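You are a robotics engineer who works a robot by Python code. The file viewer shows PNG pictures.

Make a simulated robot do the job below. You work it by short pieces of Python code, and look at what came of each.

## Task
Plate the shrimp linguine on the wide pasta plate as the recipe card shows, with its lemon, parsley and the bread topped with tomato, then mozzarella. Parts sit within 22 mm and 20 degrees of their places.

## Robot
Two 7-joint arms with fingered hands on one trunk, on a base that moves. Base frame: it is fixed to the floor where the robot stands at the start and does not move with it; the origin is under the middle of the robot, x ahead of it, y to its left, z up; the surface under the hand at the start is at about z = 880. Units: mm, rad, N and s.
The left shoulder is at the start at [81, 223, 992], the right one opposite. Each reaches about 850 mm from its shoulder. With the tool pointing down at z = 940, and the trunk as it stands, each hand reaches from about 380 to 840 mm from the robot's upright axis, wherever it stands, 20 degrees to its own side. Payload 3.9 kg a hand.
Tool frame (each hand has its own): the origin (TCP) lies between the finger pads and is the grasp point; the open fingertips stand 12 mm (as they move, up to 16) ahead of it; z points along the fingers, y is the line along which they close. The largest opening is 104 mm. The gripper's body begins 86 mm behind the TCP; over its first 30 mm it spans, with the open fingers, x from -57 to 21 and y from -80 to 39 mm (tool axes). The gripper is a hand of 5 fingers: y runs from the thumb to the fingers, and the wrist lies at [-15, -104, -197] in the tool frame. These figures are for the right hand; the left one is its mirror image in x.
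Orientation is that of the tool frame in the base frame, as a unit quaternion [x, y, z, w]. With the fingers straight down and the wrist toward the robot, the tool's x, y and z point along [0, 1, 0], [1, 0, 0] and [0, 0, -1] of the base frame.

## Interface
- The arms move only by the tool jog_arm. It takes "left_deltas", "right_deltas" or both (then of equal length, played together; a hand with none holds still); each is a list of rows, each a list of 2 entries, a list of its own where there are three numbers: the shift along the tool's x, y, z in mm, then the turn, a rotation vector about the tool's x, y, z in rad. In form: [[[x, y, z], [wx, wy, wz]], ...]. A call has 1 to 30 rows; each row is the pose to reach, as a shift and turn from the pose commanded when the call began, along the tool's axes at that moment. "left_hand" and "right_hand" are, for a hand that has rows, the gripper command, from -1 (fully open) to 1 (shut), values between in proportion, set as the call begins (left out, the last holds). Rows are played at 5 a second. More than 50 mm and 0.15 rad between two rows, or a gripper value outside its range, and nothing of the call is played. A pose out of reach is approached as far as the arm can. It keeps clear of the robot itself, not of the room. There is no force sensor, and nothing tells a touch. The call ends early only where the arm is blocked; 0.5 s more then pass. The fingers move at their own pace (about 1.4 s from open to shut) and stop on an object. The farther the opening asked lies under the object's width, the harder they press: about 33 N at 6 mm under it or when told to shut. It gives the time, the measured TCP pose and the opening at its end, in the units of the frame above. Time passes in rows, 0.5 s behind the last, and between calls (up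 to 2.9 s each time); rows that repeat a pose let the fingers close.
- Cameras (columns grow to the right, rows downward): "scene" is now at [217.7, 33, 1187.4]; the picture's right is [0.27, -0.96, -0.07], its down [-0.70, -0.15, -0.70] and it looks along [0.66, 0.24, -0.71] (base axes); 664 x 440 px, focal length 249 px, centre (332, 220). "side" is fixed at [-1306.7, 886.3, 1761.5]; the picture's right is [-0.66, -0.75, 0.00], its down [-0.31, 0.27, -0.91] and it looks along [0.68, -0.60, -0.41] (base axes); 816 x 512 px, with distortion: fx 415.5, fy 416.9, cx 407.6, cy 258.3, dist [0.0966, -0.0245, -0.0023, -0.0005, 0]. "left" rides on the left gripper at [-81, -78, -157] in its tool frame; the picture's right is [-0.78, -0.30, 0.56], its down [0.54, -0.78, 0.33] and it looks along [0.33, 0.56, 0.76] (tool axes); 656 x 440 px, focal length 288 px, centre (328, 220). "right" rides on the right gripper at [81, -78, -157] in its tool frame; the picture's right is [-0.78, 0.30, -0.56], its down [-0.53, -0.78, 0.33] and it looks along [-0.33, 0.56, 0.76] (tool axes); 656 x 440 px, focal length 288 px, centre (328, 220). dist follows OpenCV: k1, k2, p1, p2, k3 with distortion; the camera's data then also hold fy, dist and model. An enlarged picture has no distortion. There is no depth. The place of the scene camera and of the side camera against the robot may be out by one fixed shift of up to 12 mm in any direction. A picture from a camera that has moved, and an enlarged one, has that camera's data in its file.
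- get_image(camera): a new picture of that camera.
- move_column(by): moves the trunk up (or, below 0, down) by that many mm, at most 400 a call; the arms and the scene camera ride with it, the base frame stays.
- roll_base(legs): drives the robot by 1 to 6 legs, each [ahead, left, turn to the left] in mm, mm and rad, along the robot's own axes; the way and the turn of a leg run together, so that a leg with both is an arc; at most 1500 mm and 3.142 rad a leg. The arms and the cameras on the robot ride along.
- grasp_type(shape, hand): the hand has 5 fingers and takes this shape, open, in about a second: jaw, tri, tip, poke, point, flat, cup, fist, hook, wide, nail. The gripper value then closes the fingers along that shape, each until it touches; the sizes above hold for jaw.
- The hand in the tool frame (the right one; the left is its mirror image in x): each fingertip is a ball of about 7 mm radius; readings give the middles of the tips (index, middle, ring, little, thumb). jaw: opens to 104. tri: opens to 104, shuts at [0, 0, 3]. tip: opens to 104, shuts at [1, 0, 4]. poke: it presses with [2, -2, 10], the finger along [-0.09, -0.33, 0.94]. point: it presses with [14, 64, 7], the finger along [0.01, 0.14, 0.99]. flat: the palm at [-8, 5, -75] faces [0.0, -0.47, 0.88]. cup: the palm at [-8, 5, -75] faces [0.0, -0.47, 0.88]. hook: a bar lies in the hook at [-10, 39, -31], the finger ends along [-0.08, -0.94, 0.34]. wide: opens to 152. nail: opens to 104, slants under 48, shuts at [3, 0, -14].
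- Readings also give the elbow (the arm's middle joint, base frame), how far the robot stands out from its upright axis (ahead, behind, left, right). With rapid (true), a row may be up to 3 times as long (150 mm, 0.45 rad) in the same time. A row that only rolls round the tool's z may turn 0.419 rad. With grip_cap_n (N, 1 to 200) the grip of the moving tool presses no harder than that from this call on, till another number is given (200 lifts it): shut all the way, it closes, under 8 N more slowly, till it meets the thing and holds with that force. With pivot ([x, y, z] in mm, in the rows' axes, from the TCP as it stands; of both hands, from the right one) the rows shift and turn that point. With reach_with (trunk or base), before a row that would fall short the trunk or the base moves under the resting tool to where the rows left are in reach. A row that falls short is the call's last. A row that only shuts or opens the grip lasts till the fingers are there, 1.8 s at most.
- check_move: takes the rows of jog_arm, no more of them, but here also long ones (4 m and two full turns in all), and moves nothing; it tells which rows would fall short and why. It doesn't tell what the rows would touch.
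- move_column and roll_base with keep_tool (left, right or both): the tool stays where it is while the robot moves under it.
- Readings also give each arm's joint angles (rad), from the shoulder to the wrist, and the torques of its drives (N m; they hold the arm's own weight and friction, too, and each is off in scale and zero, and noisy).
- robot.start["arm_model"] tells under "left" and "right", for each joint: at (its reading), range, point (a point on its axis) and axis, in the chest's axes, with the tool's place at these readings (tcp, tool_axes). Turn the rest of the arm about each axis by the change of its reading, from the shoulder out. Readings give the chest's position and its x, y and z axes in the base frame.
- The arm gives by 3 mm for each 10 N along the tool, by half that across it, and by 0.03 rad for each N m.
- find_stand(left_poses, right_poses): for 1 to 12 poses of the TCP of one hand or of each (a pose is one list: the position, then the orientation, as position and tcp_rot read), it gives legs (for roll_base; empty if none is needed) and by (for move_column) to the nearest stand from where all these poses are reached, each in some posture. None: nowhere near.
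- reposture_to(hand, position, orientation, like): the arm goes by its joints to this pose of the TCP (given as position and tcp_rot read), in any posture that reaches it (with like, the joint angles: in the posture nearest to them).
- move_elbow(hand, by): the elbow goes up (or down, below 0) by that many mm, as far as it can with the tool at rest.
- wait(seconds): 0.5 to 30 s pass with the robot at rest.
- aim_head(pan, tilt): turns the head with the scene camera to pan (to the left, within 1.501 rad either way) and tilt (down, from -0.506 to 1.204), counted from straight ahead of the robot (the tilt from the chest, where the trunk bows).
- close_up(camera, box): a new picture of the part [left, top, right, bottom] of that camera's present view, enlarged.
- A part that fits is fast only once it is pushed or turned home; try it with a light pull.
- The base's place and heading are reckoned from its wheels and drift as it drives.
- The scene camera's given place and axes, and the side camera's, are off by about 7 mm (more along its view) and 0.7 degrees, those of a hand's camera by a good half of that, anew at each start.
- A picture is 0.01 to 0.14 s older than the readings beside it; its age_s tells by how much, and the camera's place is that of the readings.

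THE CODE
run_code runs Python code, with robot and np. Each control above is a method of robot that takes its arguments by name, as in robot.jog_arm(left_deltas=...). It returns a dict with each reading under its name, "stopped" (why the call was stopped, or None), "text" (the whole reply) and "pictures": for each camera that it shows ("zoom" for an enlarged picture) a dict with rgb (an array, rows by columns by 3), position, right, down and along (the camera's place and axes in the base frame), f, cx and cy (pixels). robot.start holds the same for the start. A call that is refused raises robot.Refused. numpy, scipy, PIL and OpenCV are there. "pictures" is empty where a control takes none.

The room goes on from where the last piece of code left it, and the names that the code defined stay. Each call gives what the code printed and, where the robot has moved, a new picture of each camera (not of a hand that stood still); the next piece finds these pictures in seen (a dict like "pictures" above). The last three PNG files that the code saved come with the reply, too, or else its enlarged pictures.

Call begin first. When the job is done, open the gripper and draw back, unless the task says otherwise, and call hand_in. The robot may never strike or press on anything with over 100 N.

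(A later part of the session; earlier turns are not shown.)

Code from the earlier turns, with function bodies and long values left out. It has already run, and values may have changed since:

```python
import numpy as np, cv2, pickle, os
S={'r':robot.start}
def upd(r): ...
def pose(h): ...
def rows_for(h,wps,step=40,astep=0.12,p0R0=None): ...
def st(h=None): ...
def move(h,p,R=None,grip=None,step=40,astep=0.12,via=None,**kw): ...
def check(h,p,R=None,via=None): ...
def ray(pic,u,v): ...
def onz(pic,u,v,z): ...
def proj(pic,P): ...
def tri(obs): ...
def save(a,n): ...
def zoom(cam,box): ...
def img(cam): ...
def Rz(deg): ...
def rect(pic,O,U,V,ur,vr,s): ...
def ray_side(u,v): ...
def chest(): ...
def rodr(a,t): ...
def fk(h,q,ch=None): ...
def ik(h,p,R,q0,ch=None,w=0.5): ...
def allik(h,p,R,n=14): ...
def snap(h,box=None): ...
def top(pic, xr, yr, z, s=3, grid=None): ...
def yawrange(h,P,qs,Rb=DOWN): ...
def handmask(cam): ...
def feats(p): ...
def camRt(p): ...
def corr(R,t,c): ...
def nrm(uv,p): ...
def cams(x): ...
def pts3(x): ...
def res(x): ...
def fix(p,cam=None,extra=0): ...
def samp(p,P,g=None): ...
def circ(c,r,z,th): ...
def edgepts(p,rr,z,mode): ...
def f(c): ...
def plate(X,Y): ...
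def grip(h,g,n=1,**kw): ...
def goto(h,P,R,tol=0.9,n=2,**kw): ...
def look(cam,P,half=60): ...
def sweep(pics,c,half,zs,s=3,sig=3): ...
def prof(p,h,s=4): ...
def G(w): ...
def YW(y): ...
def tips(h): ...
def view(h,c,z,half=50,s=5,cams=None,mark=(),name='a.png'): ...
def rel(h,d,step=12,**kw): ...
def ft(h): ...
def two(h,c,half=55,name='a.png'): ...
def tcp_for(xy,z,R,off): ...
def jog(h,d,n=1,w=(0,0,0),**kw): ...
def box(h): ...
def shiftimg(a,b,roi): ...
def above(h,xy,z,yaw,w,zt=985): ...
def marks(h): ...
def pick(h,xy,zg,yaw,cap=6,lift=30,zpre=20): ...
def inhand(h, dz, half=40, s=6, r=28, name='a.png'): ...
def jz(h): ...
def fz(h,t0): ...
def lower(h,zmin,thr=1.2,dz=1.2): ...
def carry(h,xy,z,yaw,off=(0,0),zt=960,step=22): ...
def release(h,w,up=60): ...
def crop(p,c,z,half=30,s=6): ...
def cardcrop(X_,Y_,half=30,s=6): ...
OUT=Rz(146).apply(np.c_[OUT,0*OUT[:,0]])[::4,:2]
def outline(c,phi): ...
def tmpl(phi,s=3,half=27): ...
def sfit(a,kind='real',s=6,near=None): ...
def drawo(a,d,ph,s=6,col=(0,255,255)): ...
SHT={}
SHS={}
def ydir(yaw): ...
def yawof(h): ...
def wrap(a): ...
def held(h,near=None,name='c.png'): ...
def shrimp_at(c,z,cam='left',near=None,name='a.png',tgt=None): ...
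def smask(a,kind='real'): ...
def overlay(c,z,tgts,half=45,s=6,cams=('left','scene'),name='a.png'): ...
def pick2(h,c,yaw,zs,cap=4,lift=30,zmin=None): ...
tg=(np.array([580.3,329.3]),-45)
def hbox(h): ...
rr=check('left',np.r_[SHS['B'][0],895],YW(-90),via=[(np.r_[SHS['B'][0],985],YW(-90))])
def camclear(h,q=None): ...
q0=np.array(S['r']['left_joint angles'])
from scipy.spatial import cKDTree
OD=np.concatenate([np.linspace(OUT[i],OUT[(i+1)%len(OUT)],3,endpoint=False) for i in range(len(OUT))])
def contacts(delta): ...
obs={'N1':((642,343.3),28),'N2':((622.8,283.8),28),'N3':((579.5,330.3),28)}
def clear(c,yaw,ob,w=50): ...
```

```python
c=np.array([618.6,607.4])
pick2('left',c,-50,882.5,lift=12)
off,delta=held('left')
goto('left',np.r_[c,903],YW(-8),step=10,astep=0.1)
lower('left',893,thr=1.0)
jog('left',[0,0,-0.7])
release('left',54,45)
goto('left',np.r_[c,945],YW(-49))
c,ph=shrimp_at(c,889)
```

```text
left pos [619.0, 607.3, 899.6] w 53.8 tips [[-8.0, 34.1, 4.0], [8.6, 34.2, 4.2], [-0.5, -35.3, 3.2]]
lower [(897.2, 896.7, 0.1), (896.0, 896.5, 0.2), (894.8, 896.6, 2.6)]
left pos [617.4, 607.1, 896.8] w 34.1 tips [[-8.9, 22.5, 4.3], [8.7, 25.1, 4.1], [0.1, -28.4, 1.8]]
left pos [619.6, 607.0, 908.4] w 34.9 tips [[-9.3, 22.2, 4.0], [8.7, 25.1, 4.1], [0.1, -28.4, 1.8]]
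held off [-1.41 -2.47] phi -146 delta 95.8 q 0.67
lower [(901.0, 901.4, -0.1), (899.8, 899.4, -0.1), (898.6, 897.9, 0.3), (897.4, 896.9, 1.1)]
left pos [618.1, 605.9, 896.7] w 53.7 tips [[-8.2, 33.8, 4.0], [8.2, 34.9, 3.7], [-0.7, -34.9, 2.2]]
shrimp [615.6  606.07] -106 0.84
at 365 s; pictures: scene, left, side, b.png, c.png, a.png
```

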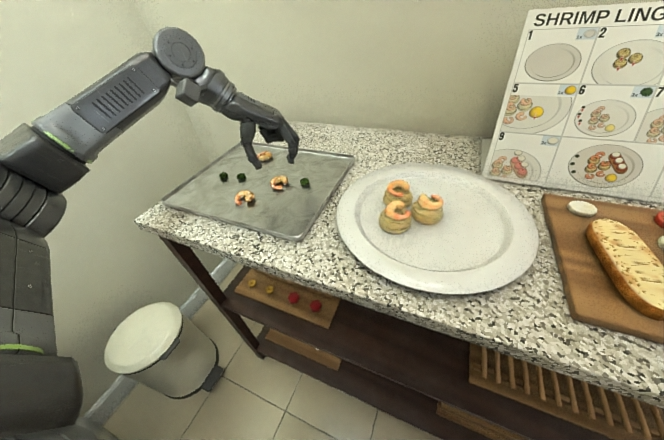

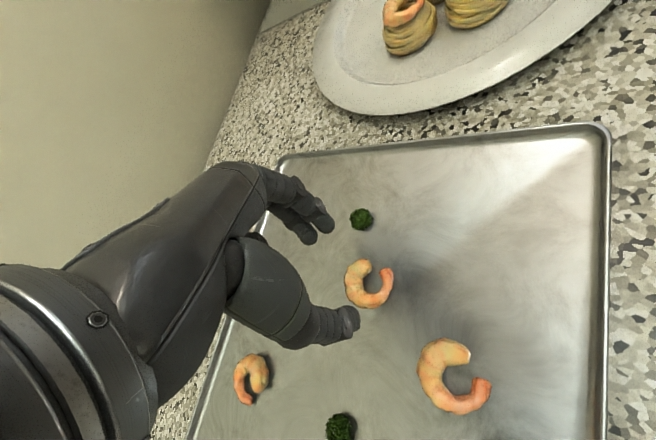

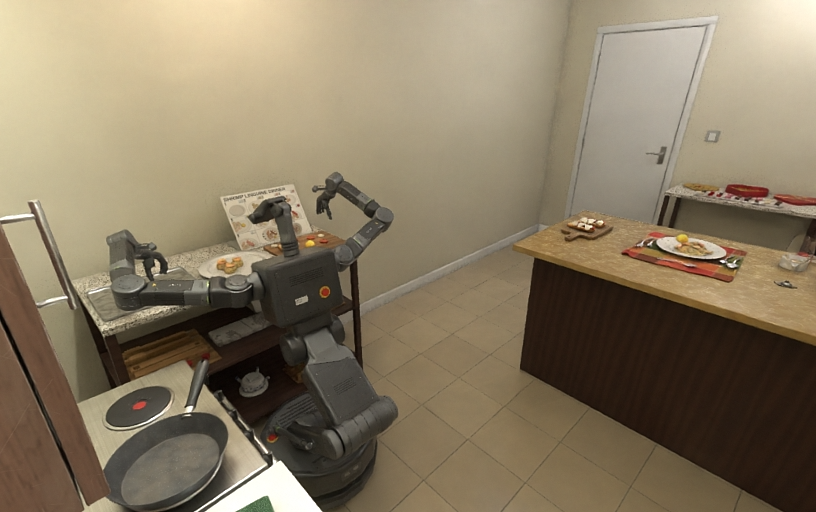

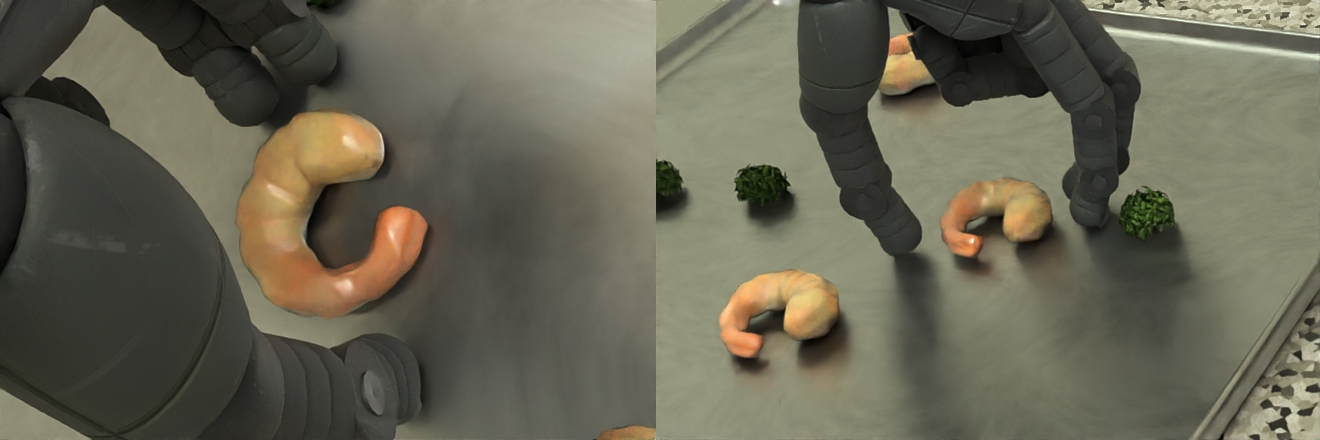

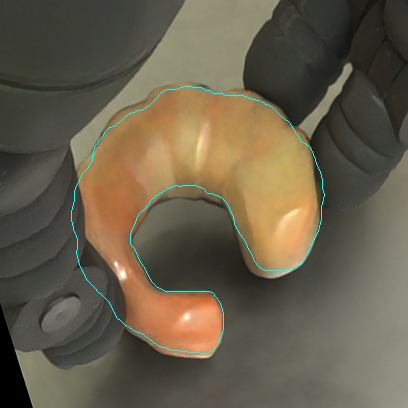

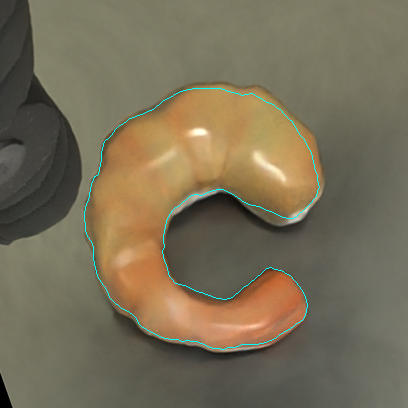

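```python
pick2('left',c,-52,882.5)
inhand('left',-6,r=21.5)
off,delta=held('left')
tg=(SHT['T1'][0]+[1,0],-114);yaw=wrap(tg[1]+delta);print(yaw,clear(tcp_for(tg[0],0,YW(yaw),off)[:2],yaw,obs.values()))
```

```text
left pos [615.7, 606.9, 899.1] w 53.7 tips [[-8.2, 33.8, 4.0], [9.0, 34.3, 3.9], [-0.7, -34.9, 2.2]]
lower [(896.7, 896.6, -0.1), (895.5, 896.5, 0.1), (894.3, 897.1, 0.5), (893.1, 897.0, 3.6)]
left pos [616.3, 608.7, 895.8] w 34.8 tips [[-8.7, 22.1, 4.2], [7.9, 23.3, 3.9], [0.0, -28.3, 3.0]]
left pos [617.2, 606.7, 924.1] w 34.8 tips [[-8.7, 22.1, 4.2], [7.9, 23.3, 3.9], [-1.0, -28.5, 3.1]]
held off [-0.94  0.11] phi -104 delta 52.3 q 0.78
-61.71717905552052 [np.float64(50.4), np.float64(40.0), np.float64(9.6), np.float64(8.9)]
at 373 s; pictures: scene, left, side, b.png, a.png, c.png
```

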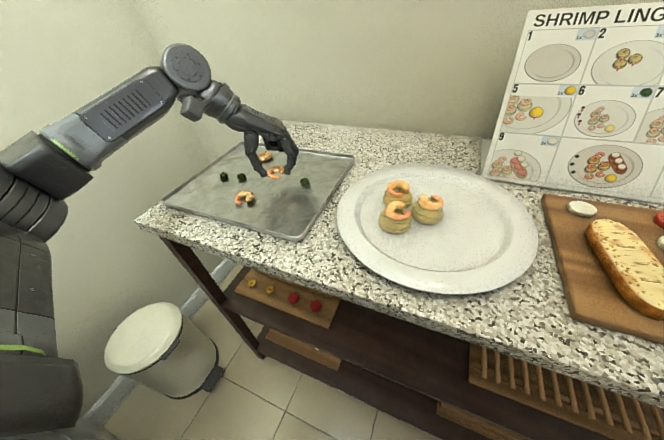

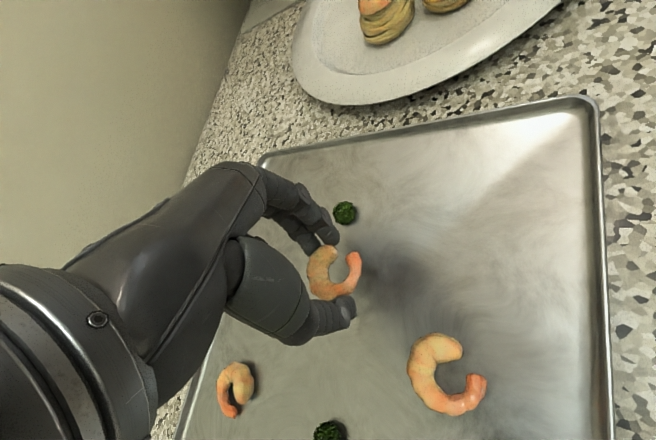

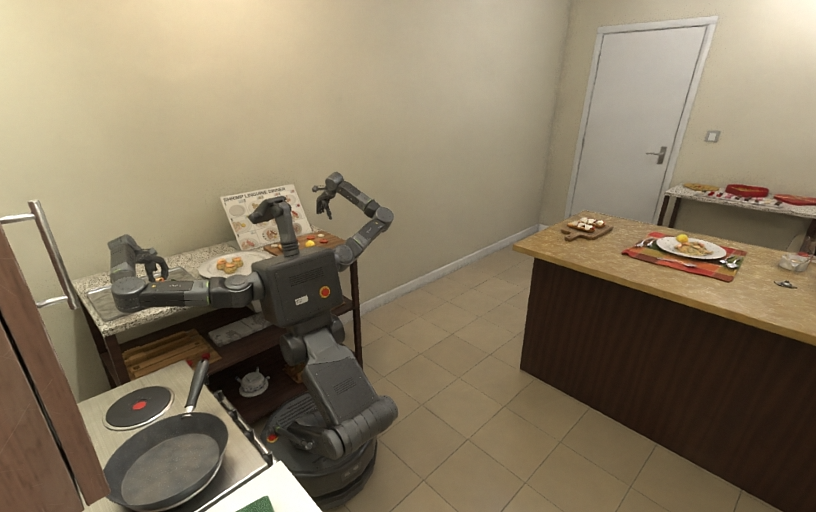

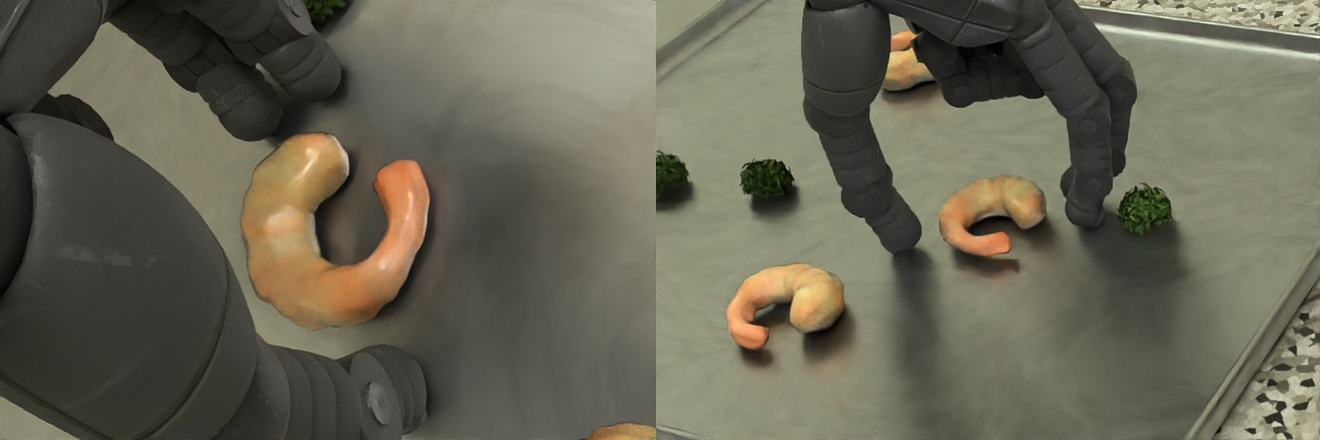

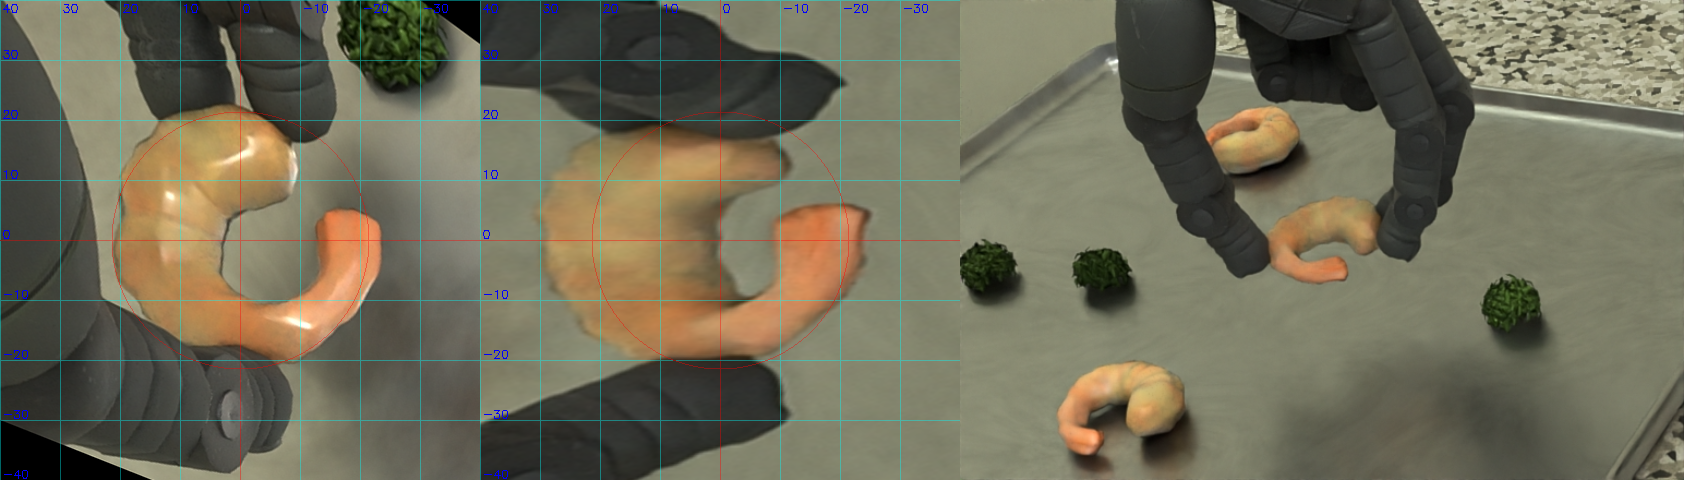

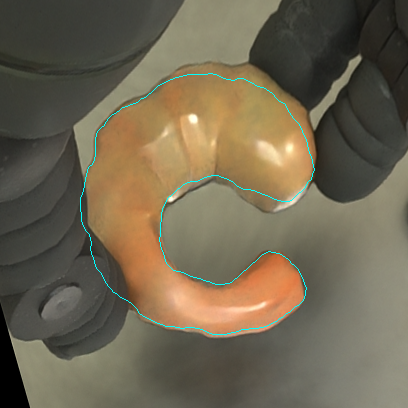

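```python
h0=hbox('left')
carry('left',tg[0],935,yaw,off,zt=970);print(camclear('left'))
h1=hbox('left');save(np.hstack([h0,h1]),'c.png')
goto('left',tcp_for(tg[0],905,YW(yaw),off),YW(yaw),step=7,tol=1.2);ft('left')
lower('left',896,thr=1.0,dz=1.0)
two('left',np.r_[tg[0],895],50,name='b.png');
```

```text
left pos [700.8, 334.8, 934.2] w 32.3 tips [[-8.7, 22.1, 4.2], [7.9, 23.3, 3.9], [-0.3, -27.6, 2.6]]
103.94808779990466
left pos [699.1, 335.5, 905.5] w 33.0 tips [[-8.7, 22.1, 4.2], [7.9, 23.3, 3.9], [-1.4, -27.3, 3.4]]
lower [(903.5, 904.9, -0.0), (902.5, 903.0, -0.1), (901.5, 902.3, 0.1), (900.5, 899.2, 0.0), (899.5, 899.4, -0.0), (898.5, 899.0, 1.7)]
at 386 s; pictures: scene, left, side, c.png, b.png
```

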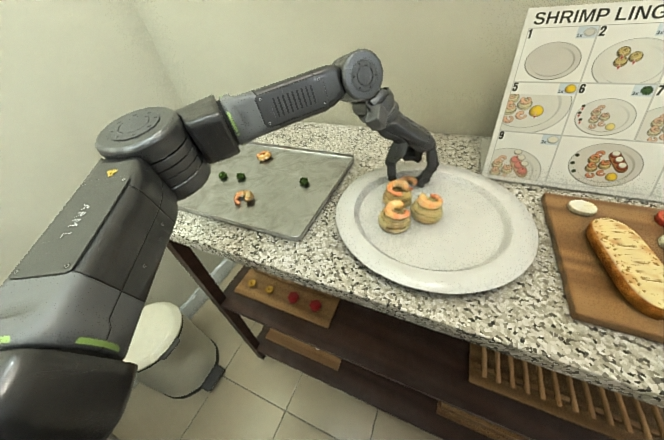

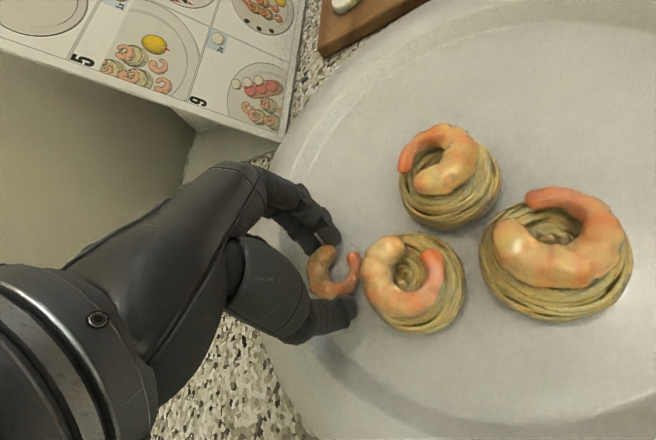

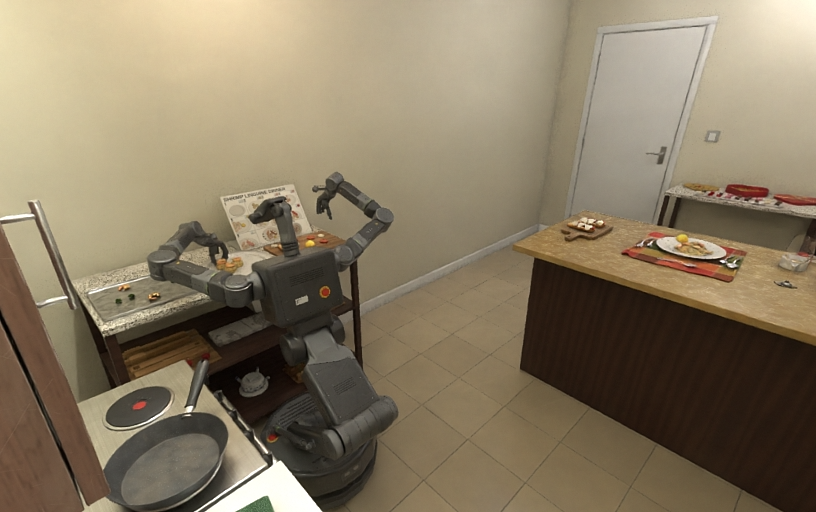

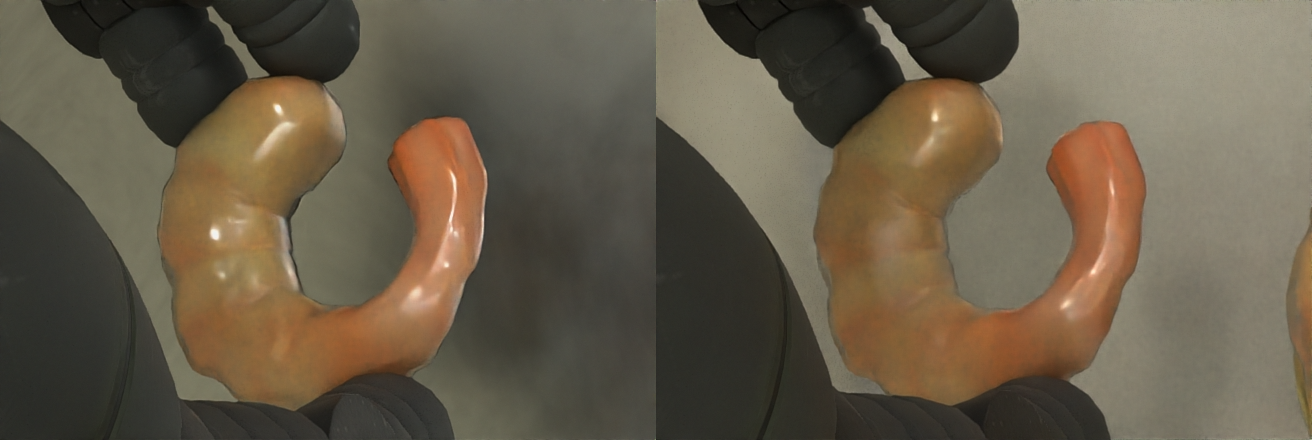

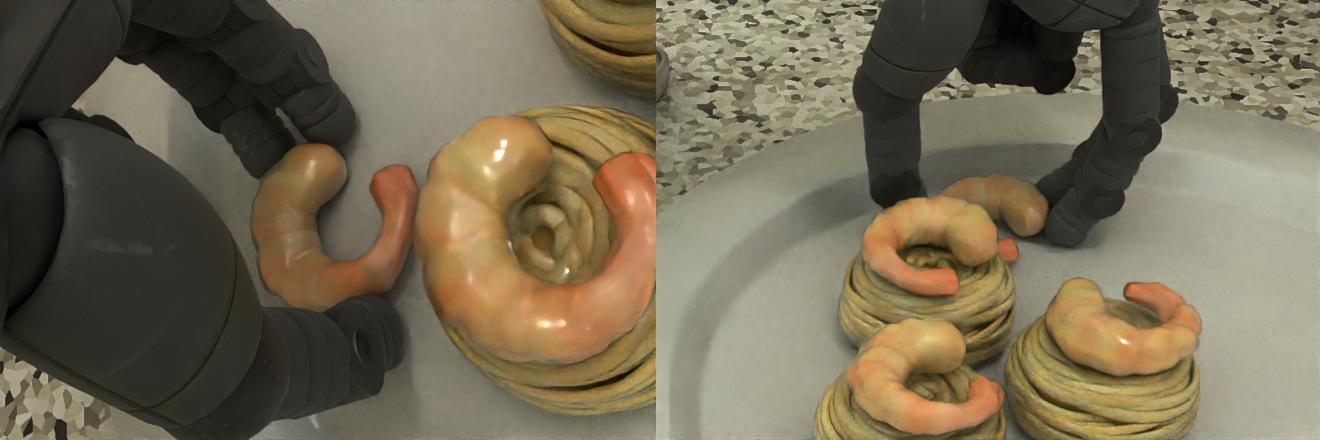

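```python
jog('left',[0,0,-0.7])
release('left',50,75);upd(robot.wait(seconds=0.5))
shrimp_at(tg[0],892,near=-114,name='b.png',tgt=SHT['T1'])
above('left',SHS['C'][0],950,-50,54,zt=985);print(camclear('left'))
c,ph=shrimp_at(SHS['C'][0],889)
```

```text
left pos [699.3, 336.1, 898.3] w 50.6 tips [[-8.0, 32.3, 4.6], [9.1, 31.8, 4.0], [-0.6, -32.7, 2.7]]
shrimp [698.46 337.35] -116 0.91
left pos [542.8, 648.7, 948.9] w 54.1 tips [[-9.3, 34.0, 4.1], [8.4, 33.5, 4.2], [0.1, -34.5, 2.4]]
89.95710525783308
shrimp [543.   648.67] -142 0.79
at 396 s; pictures: scene, left, side, b.png, a.png
```

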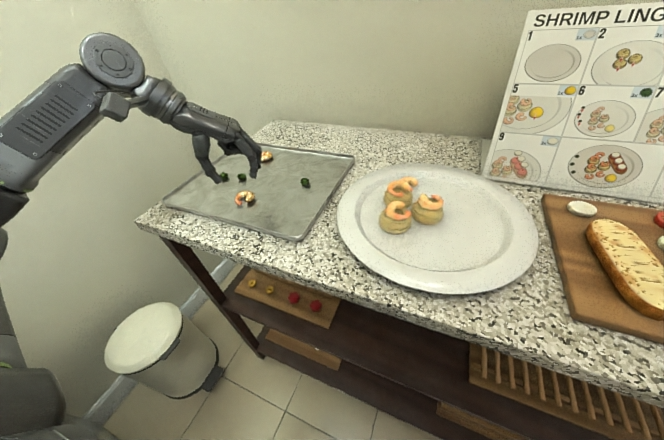

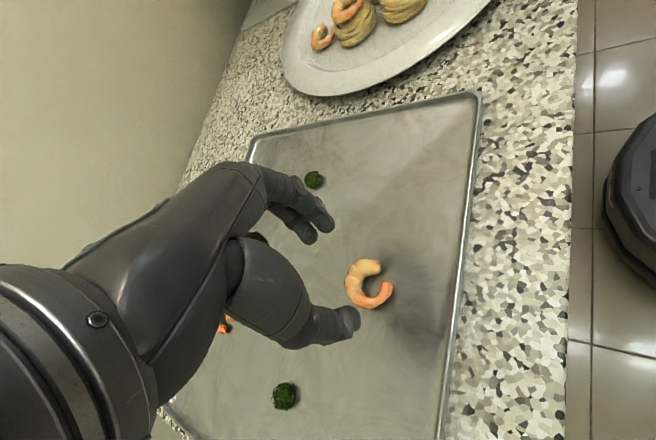

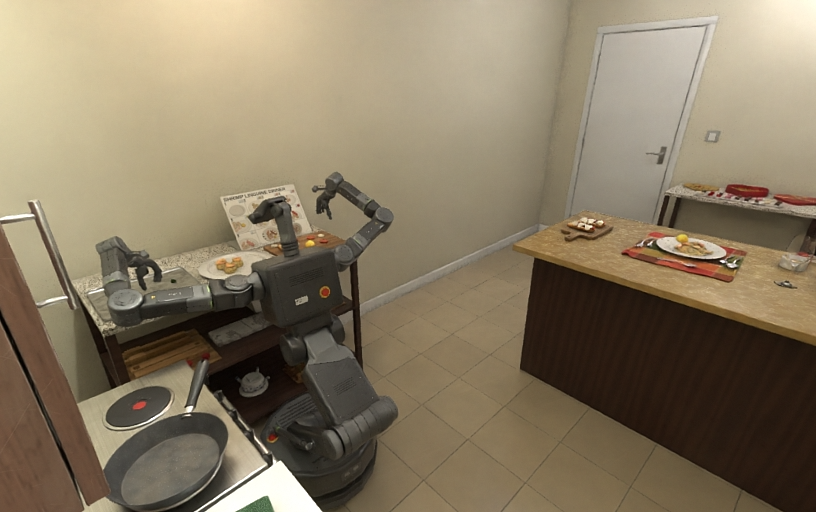

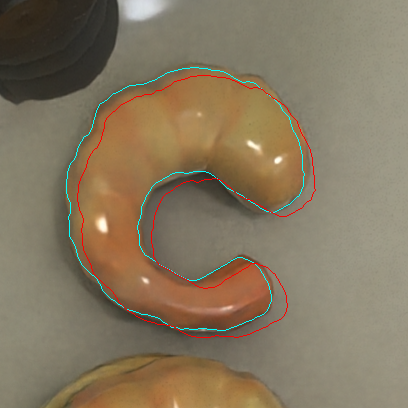

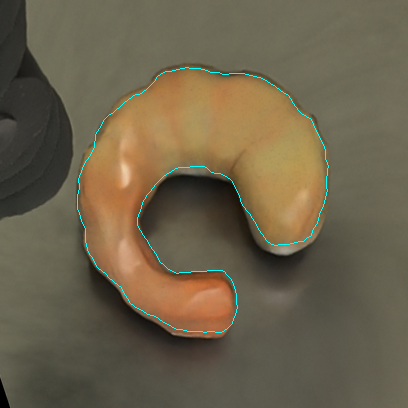

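```python
pick2('left',c,-50,882.5,lift=15)
c2=np.array([570,620.])
goto('left',np.r_[c2,912],YW(55),step=10,astep=0.1)
goto('left',np.r_[c2,902],YW(55),step=6)
lower('left',893,thr=1.0)
jog('left',[0,0,-0.7])
release('left',54,45)
goto('left',np.r_[c2,945],YW(-40))
c,ph=shrimp_at(c2,889)
```

```text
left pos [543.8, 649.0, 899.3] w 54.1 tips [[-9.3, 34.0, 4.1], [8.4, 33.5, 4.2], [0.1, -34.5, 2.4]]
lower [(896.9, 897.9, 0.0), (895.7, 895.7, 0.4), (894.5, 895.3, 1.8)]
left pos [542.5, 649.3, 895.5] w 36.4 tips [[-8.7, 24.5, 4.4], [8.2, 23.6, 4.6], [0.5, -28.2, 2.8]]
left pos [540.6, 650.2, 912.9] w 36.4 tips [[-8.7, 24.5, 4.4], [8.2, 23.6, 4.6], [0.5, -28.2, 2.8]]
lower [(898.8, 899.7, -0.3), (897.6, 897.1, -0.2), (896.4, 897.0, -0.2), (895.2, 896.4, -0.3), (894.0, 897.1, 1.4)]
left pos [570.5, 620.6, 896.9] w 50.1 tips [[-8.5, 30.5, 4.1], [9.7, 32.6, 3.5], [-0.3, -32.7, 2.6]]
shrimp [571.67 619.  ] -44 0.8
at 423 s; pictures: scene, left, side, b.png, a.png
```

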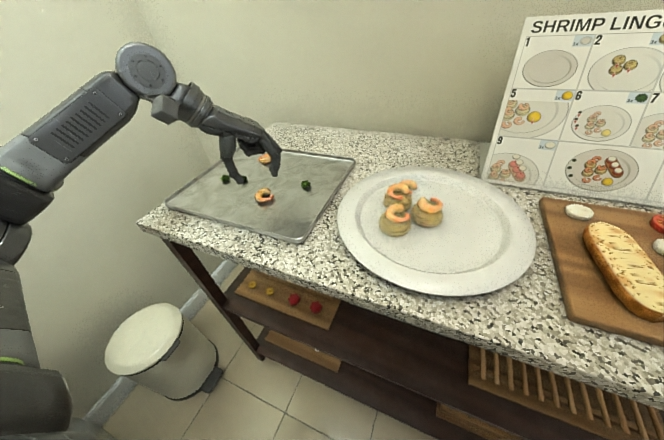

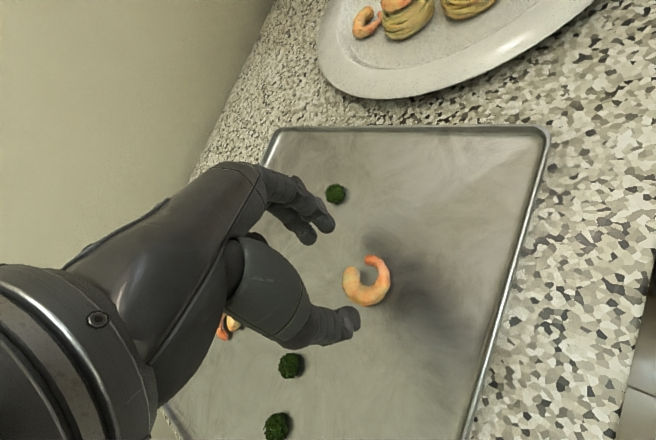

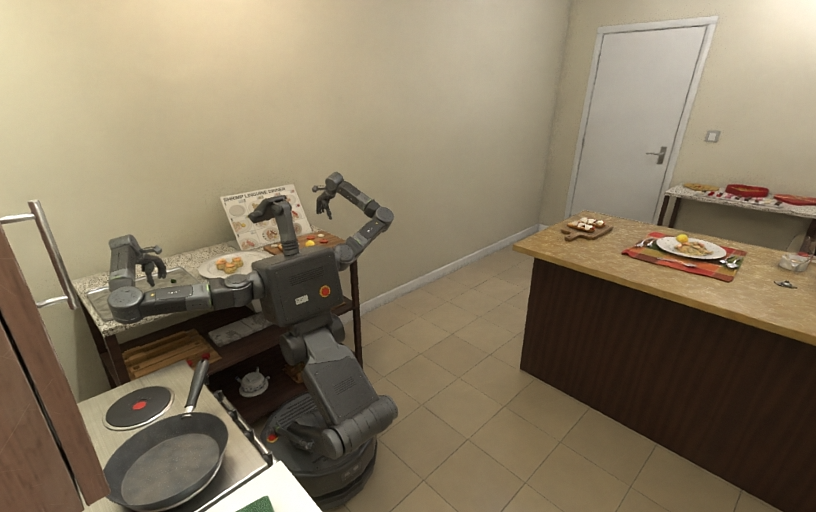

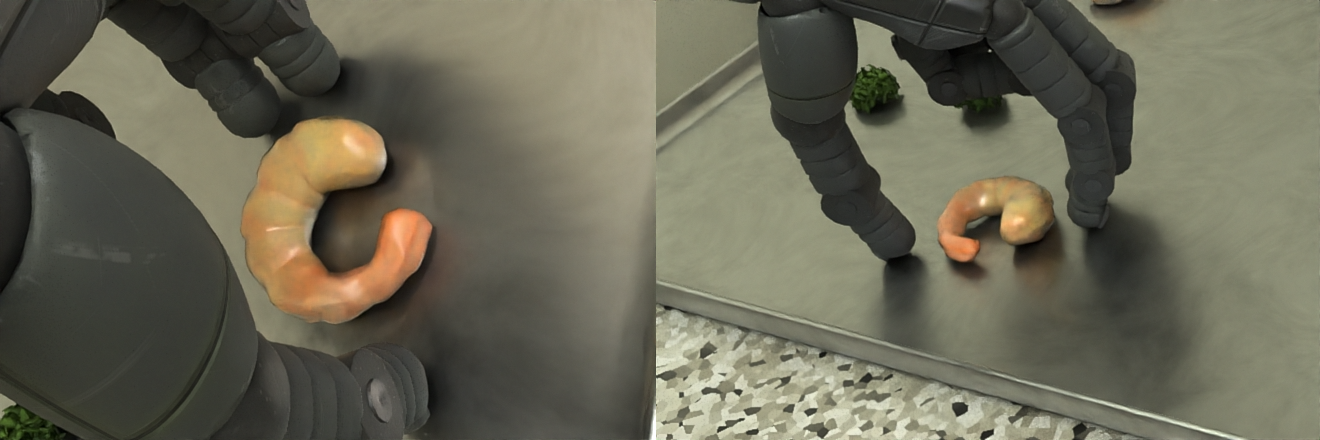

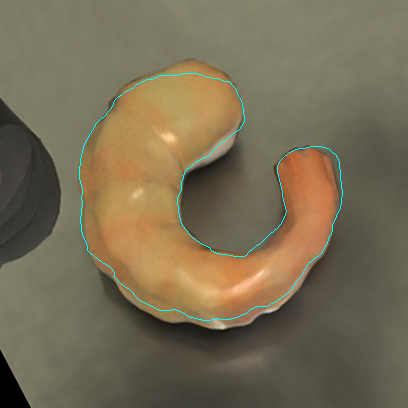

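```python
pick2('left',c,-42,882.5)
inhand('left',-6,r=21.5)
off,delta=held('left')
tg=(SHT['T2'][0]+[-1.5,-1],-44);yaw=wrap(tg[1]+delta);print(yaw,clear(tcp_for(tg[0],0,YW(yaw),off)[:2],yaw,obs.values()))
```

```text
left pos [571.1, 618.5, 899.7] w 54.2 tips [[-9.3, 33.7, 4.7], [9.3, 33.6, 4.0], [-0.3, -35.0, 3.0]]
lower [(897.3, 898.2, 0.2), (896.1, 897.1, 0.2), (894.9, 895.9, 0.9), (893.7, 896.4, 2.7)]
left pos [571.7, 619.3, 896.8] w 33.4 tips [[-7.4, 22.6, 4.7], [8.7, 22.1, 4.2], [-0.4, -27.2, 3.3]]
left pos [571.1, 618.9, 927.5] w 14.1 tips [[-9.1, 14.6, 3.9], [8.6, 15.0, 4.0], [-0.3, -16.9, 3.3]]
held off [-3.44 -6.32] phi -140 delta 98.1 q 0.11
54.052970509519696 [np.float64(-14.0), np.float64(-2.3), np.float64(48.0), np.float64(52.2)]
at 433 s; pictures: scene, left, side, b.png, a.png, c.png
```

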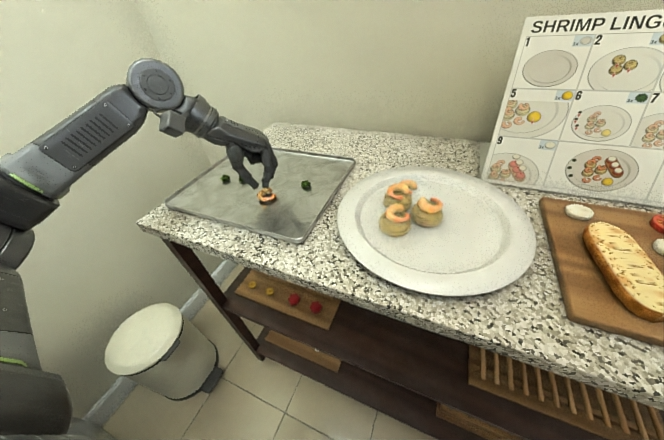

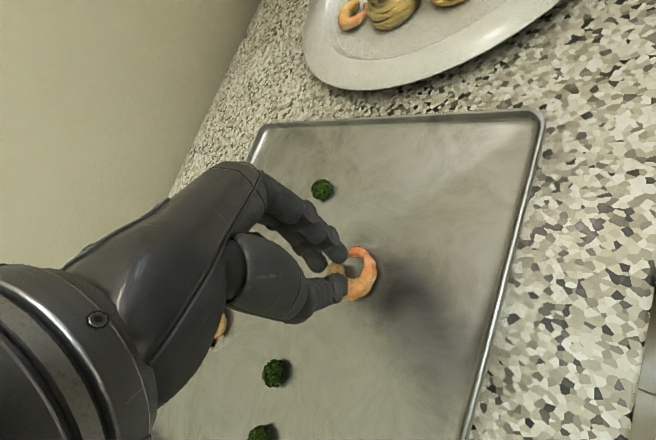

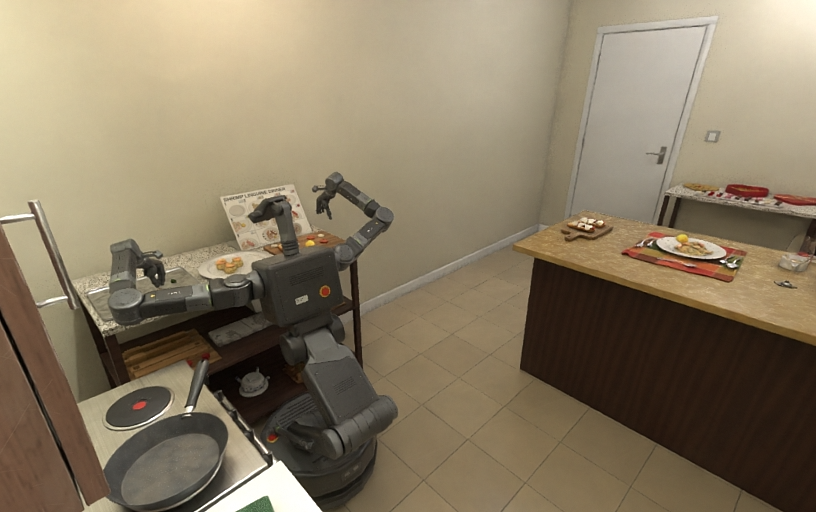

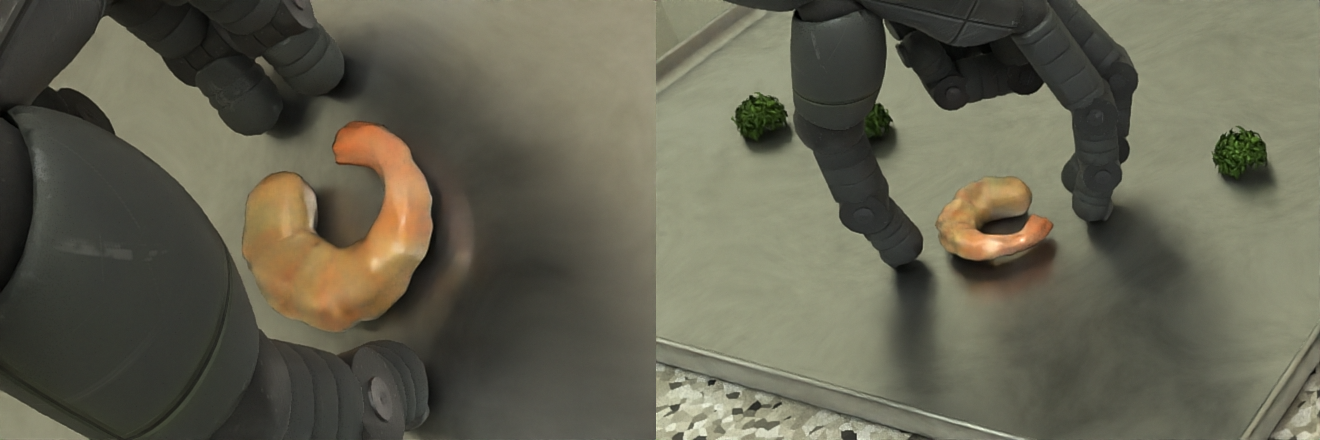

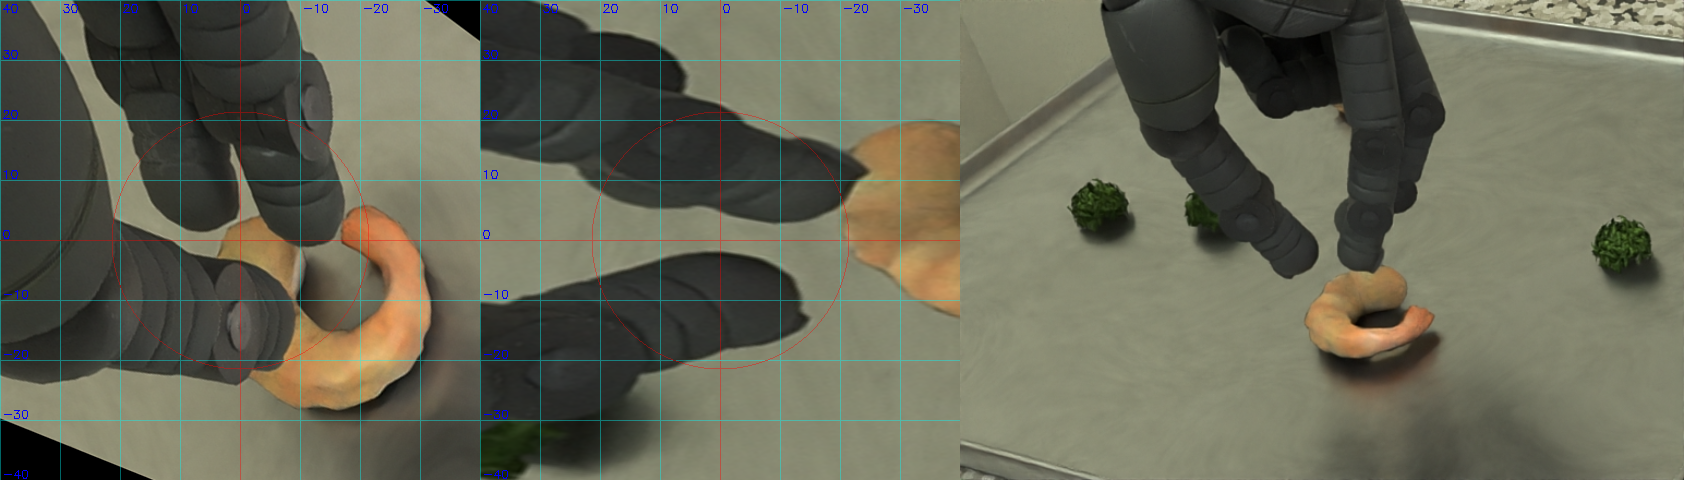

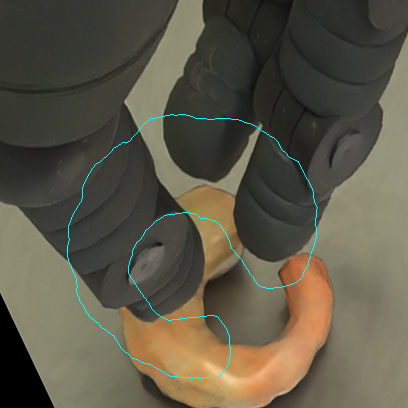

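```python
grip('left',G(54),2,grip_cap_n=20)
goto('left',np.r_[c,950],YW(12));ft('left')
c,ph=shrimp_at(c,889)
two('left',np.r_[c,890],40,name='b.png');
```

```text
left pos [573.0, 620.3, 950.8] w 51.2 tips [[-9.5, 33.8, 3.9], [9.1, 34.2, 4.2], [0.0, -34.7, 3.0]]
shrimp [575. 618.] -38 0.77
at 438 s; pictures: scene, left, side, a.png, b.png
```

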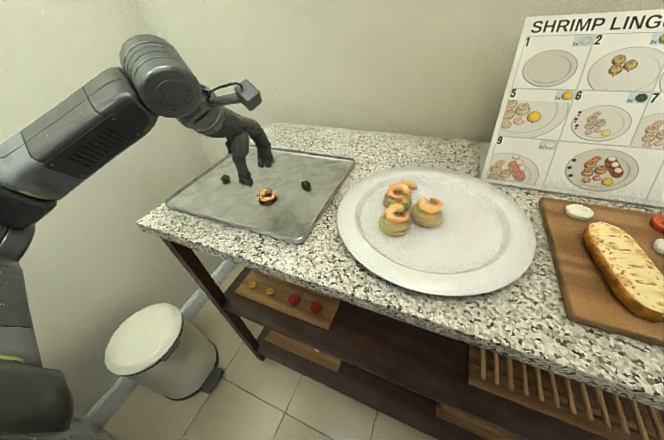

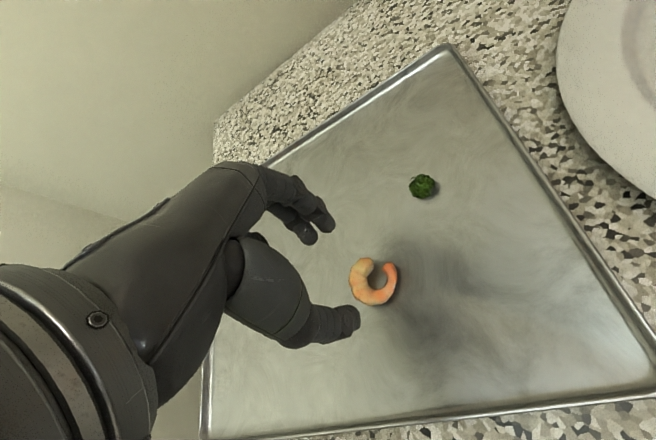

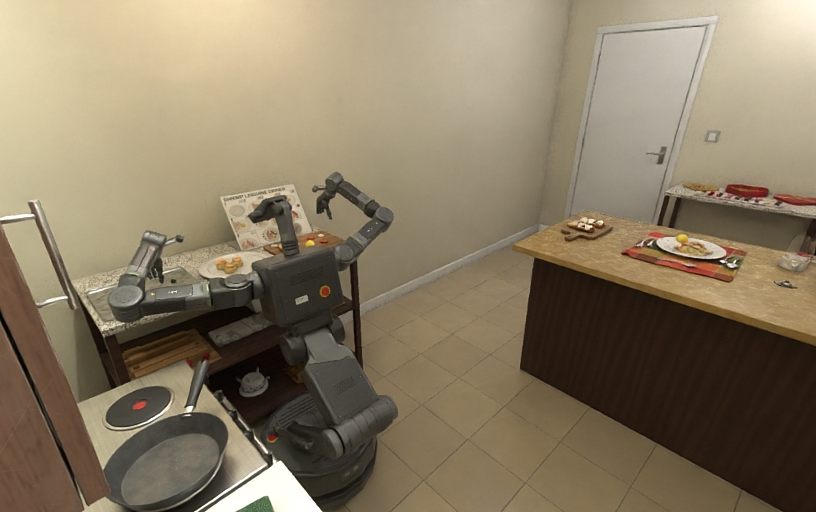

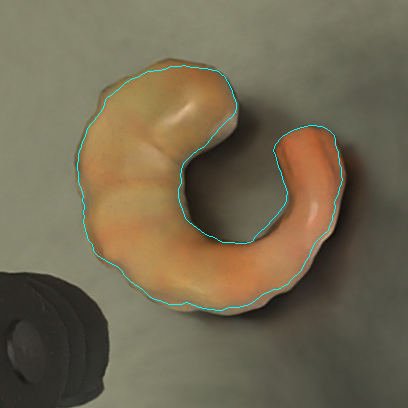

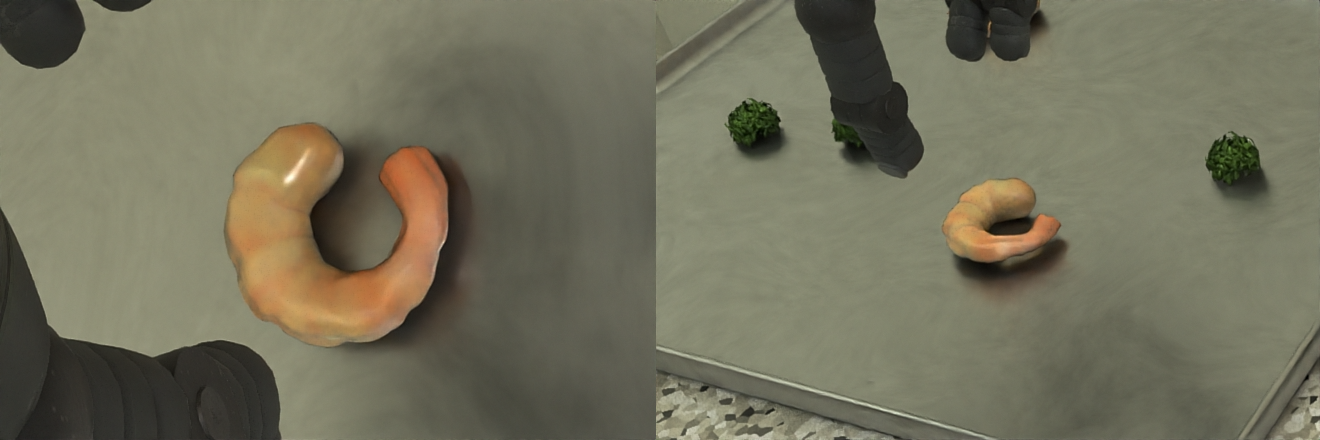

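```python
pick2('left',c,19,882.5)
inhand('left',-6,r=21.5)
off,delta=held('left')
```

```text
left pos [575.2, 617.7, 899.7] w 51.2 tips [[-9.5, 33.8, 3.9], [9.1, 34.2, 4.2], [0.0, -34.7, 3.0]]
lower [(897.3, 897.4, 0.2), (896.1, 896.5, 0.5), (894.9, 896.3, 2.1)]
left pos [574.0, 618.4, 895.1] w 38.4 tips [[-9.6, 25.8, 3.1], [8.9, 26.4, 3.6], [0.1, -25.6, 3.1]]
left pos [573.8, 617.0, 927.4] w 38.4 tips [[-9.6, 25.8, 3.1], [8.9, 26.4, 3.6], [0.1, -25.6, 3.1]]
held off [-3.82  1.85] phi -38 delta 57.2 q 0.78
at 446 s; pictures: scene, left, side, b.png, a.png, c.png
```

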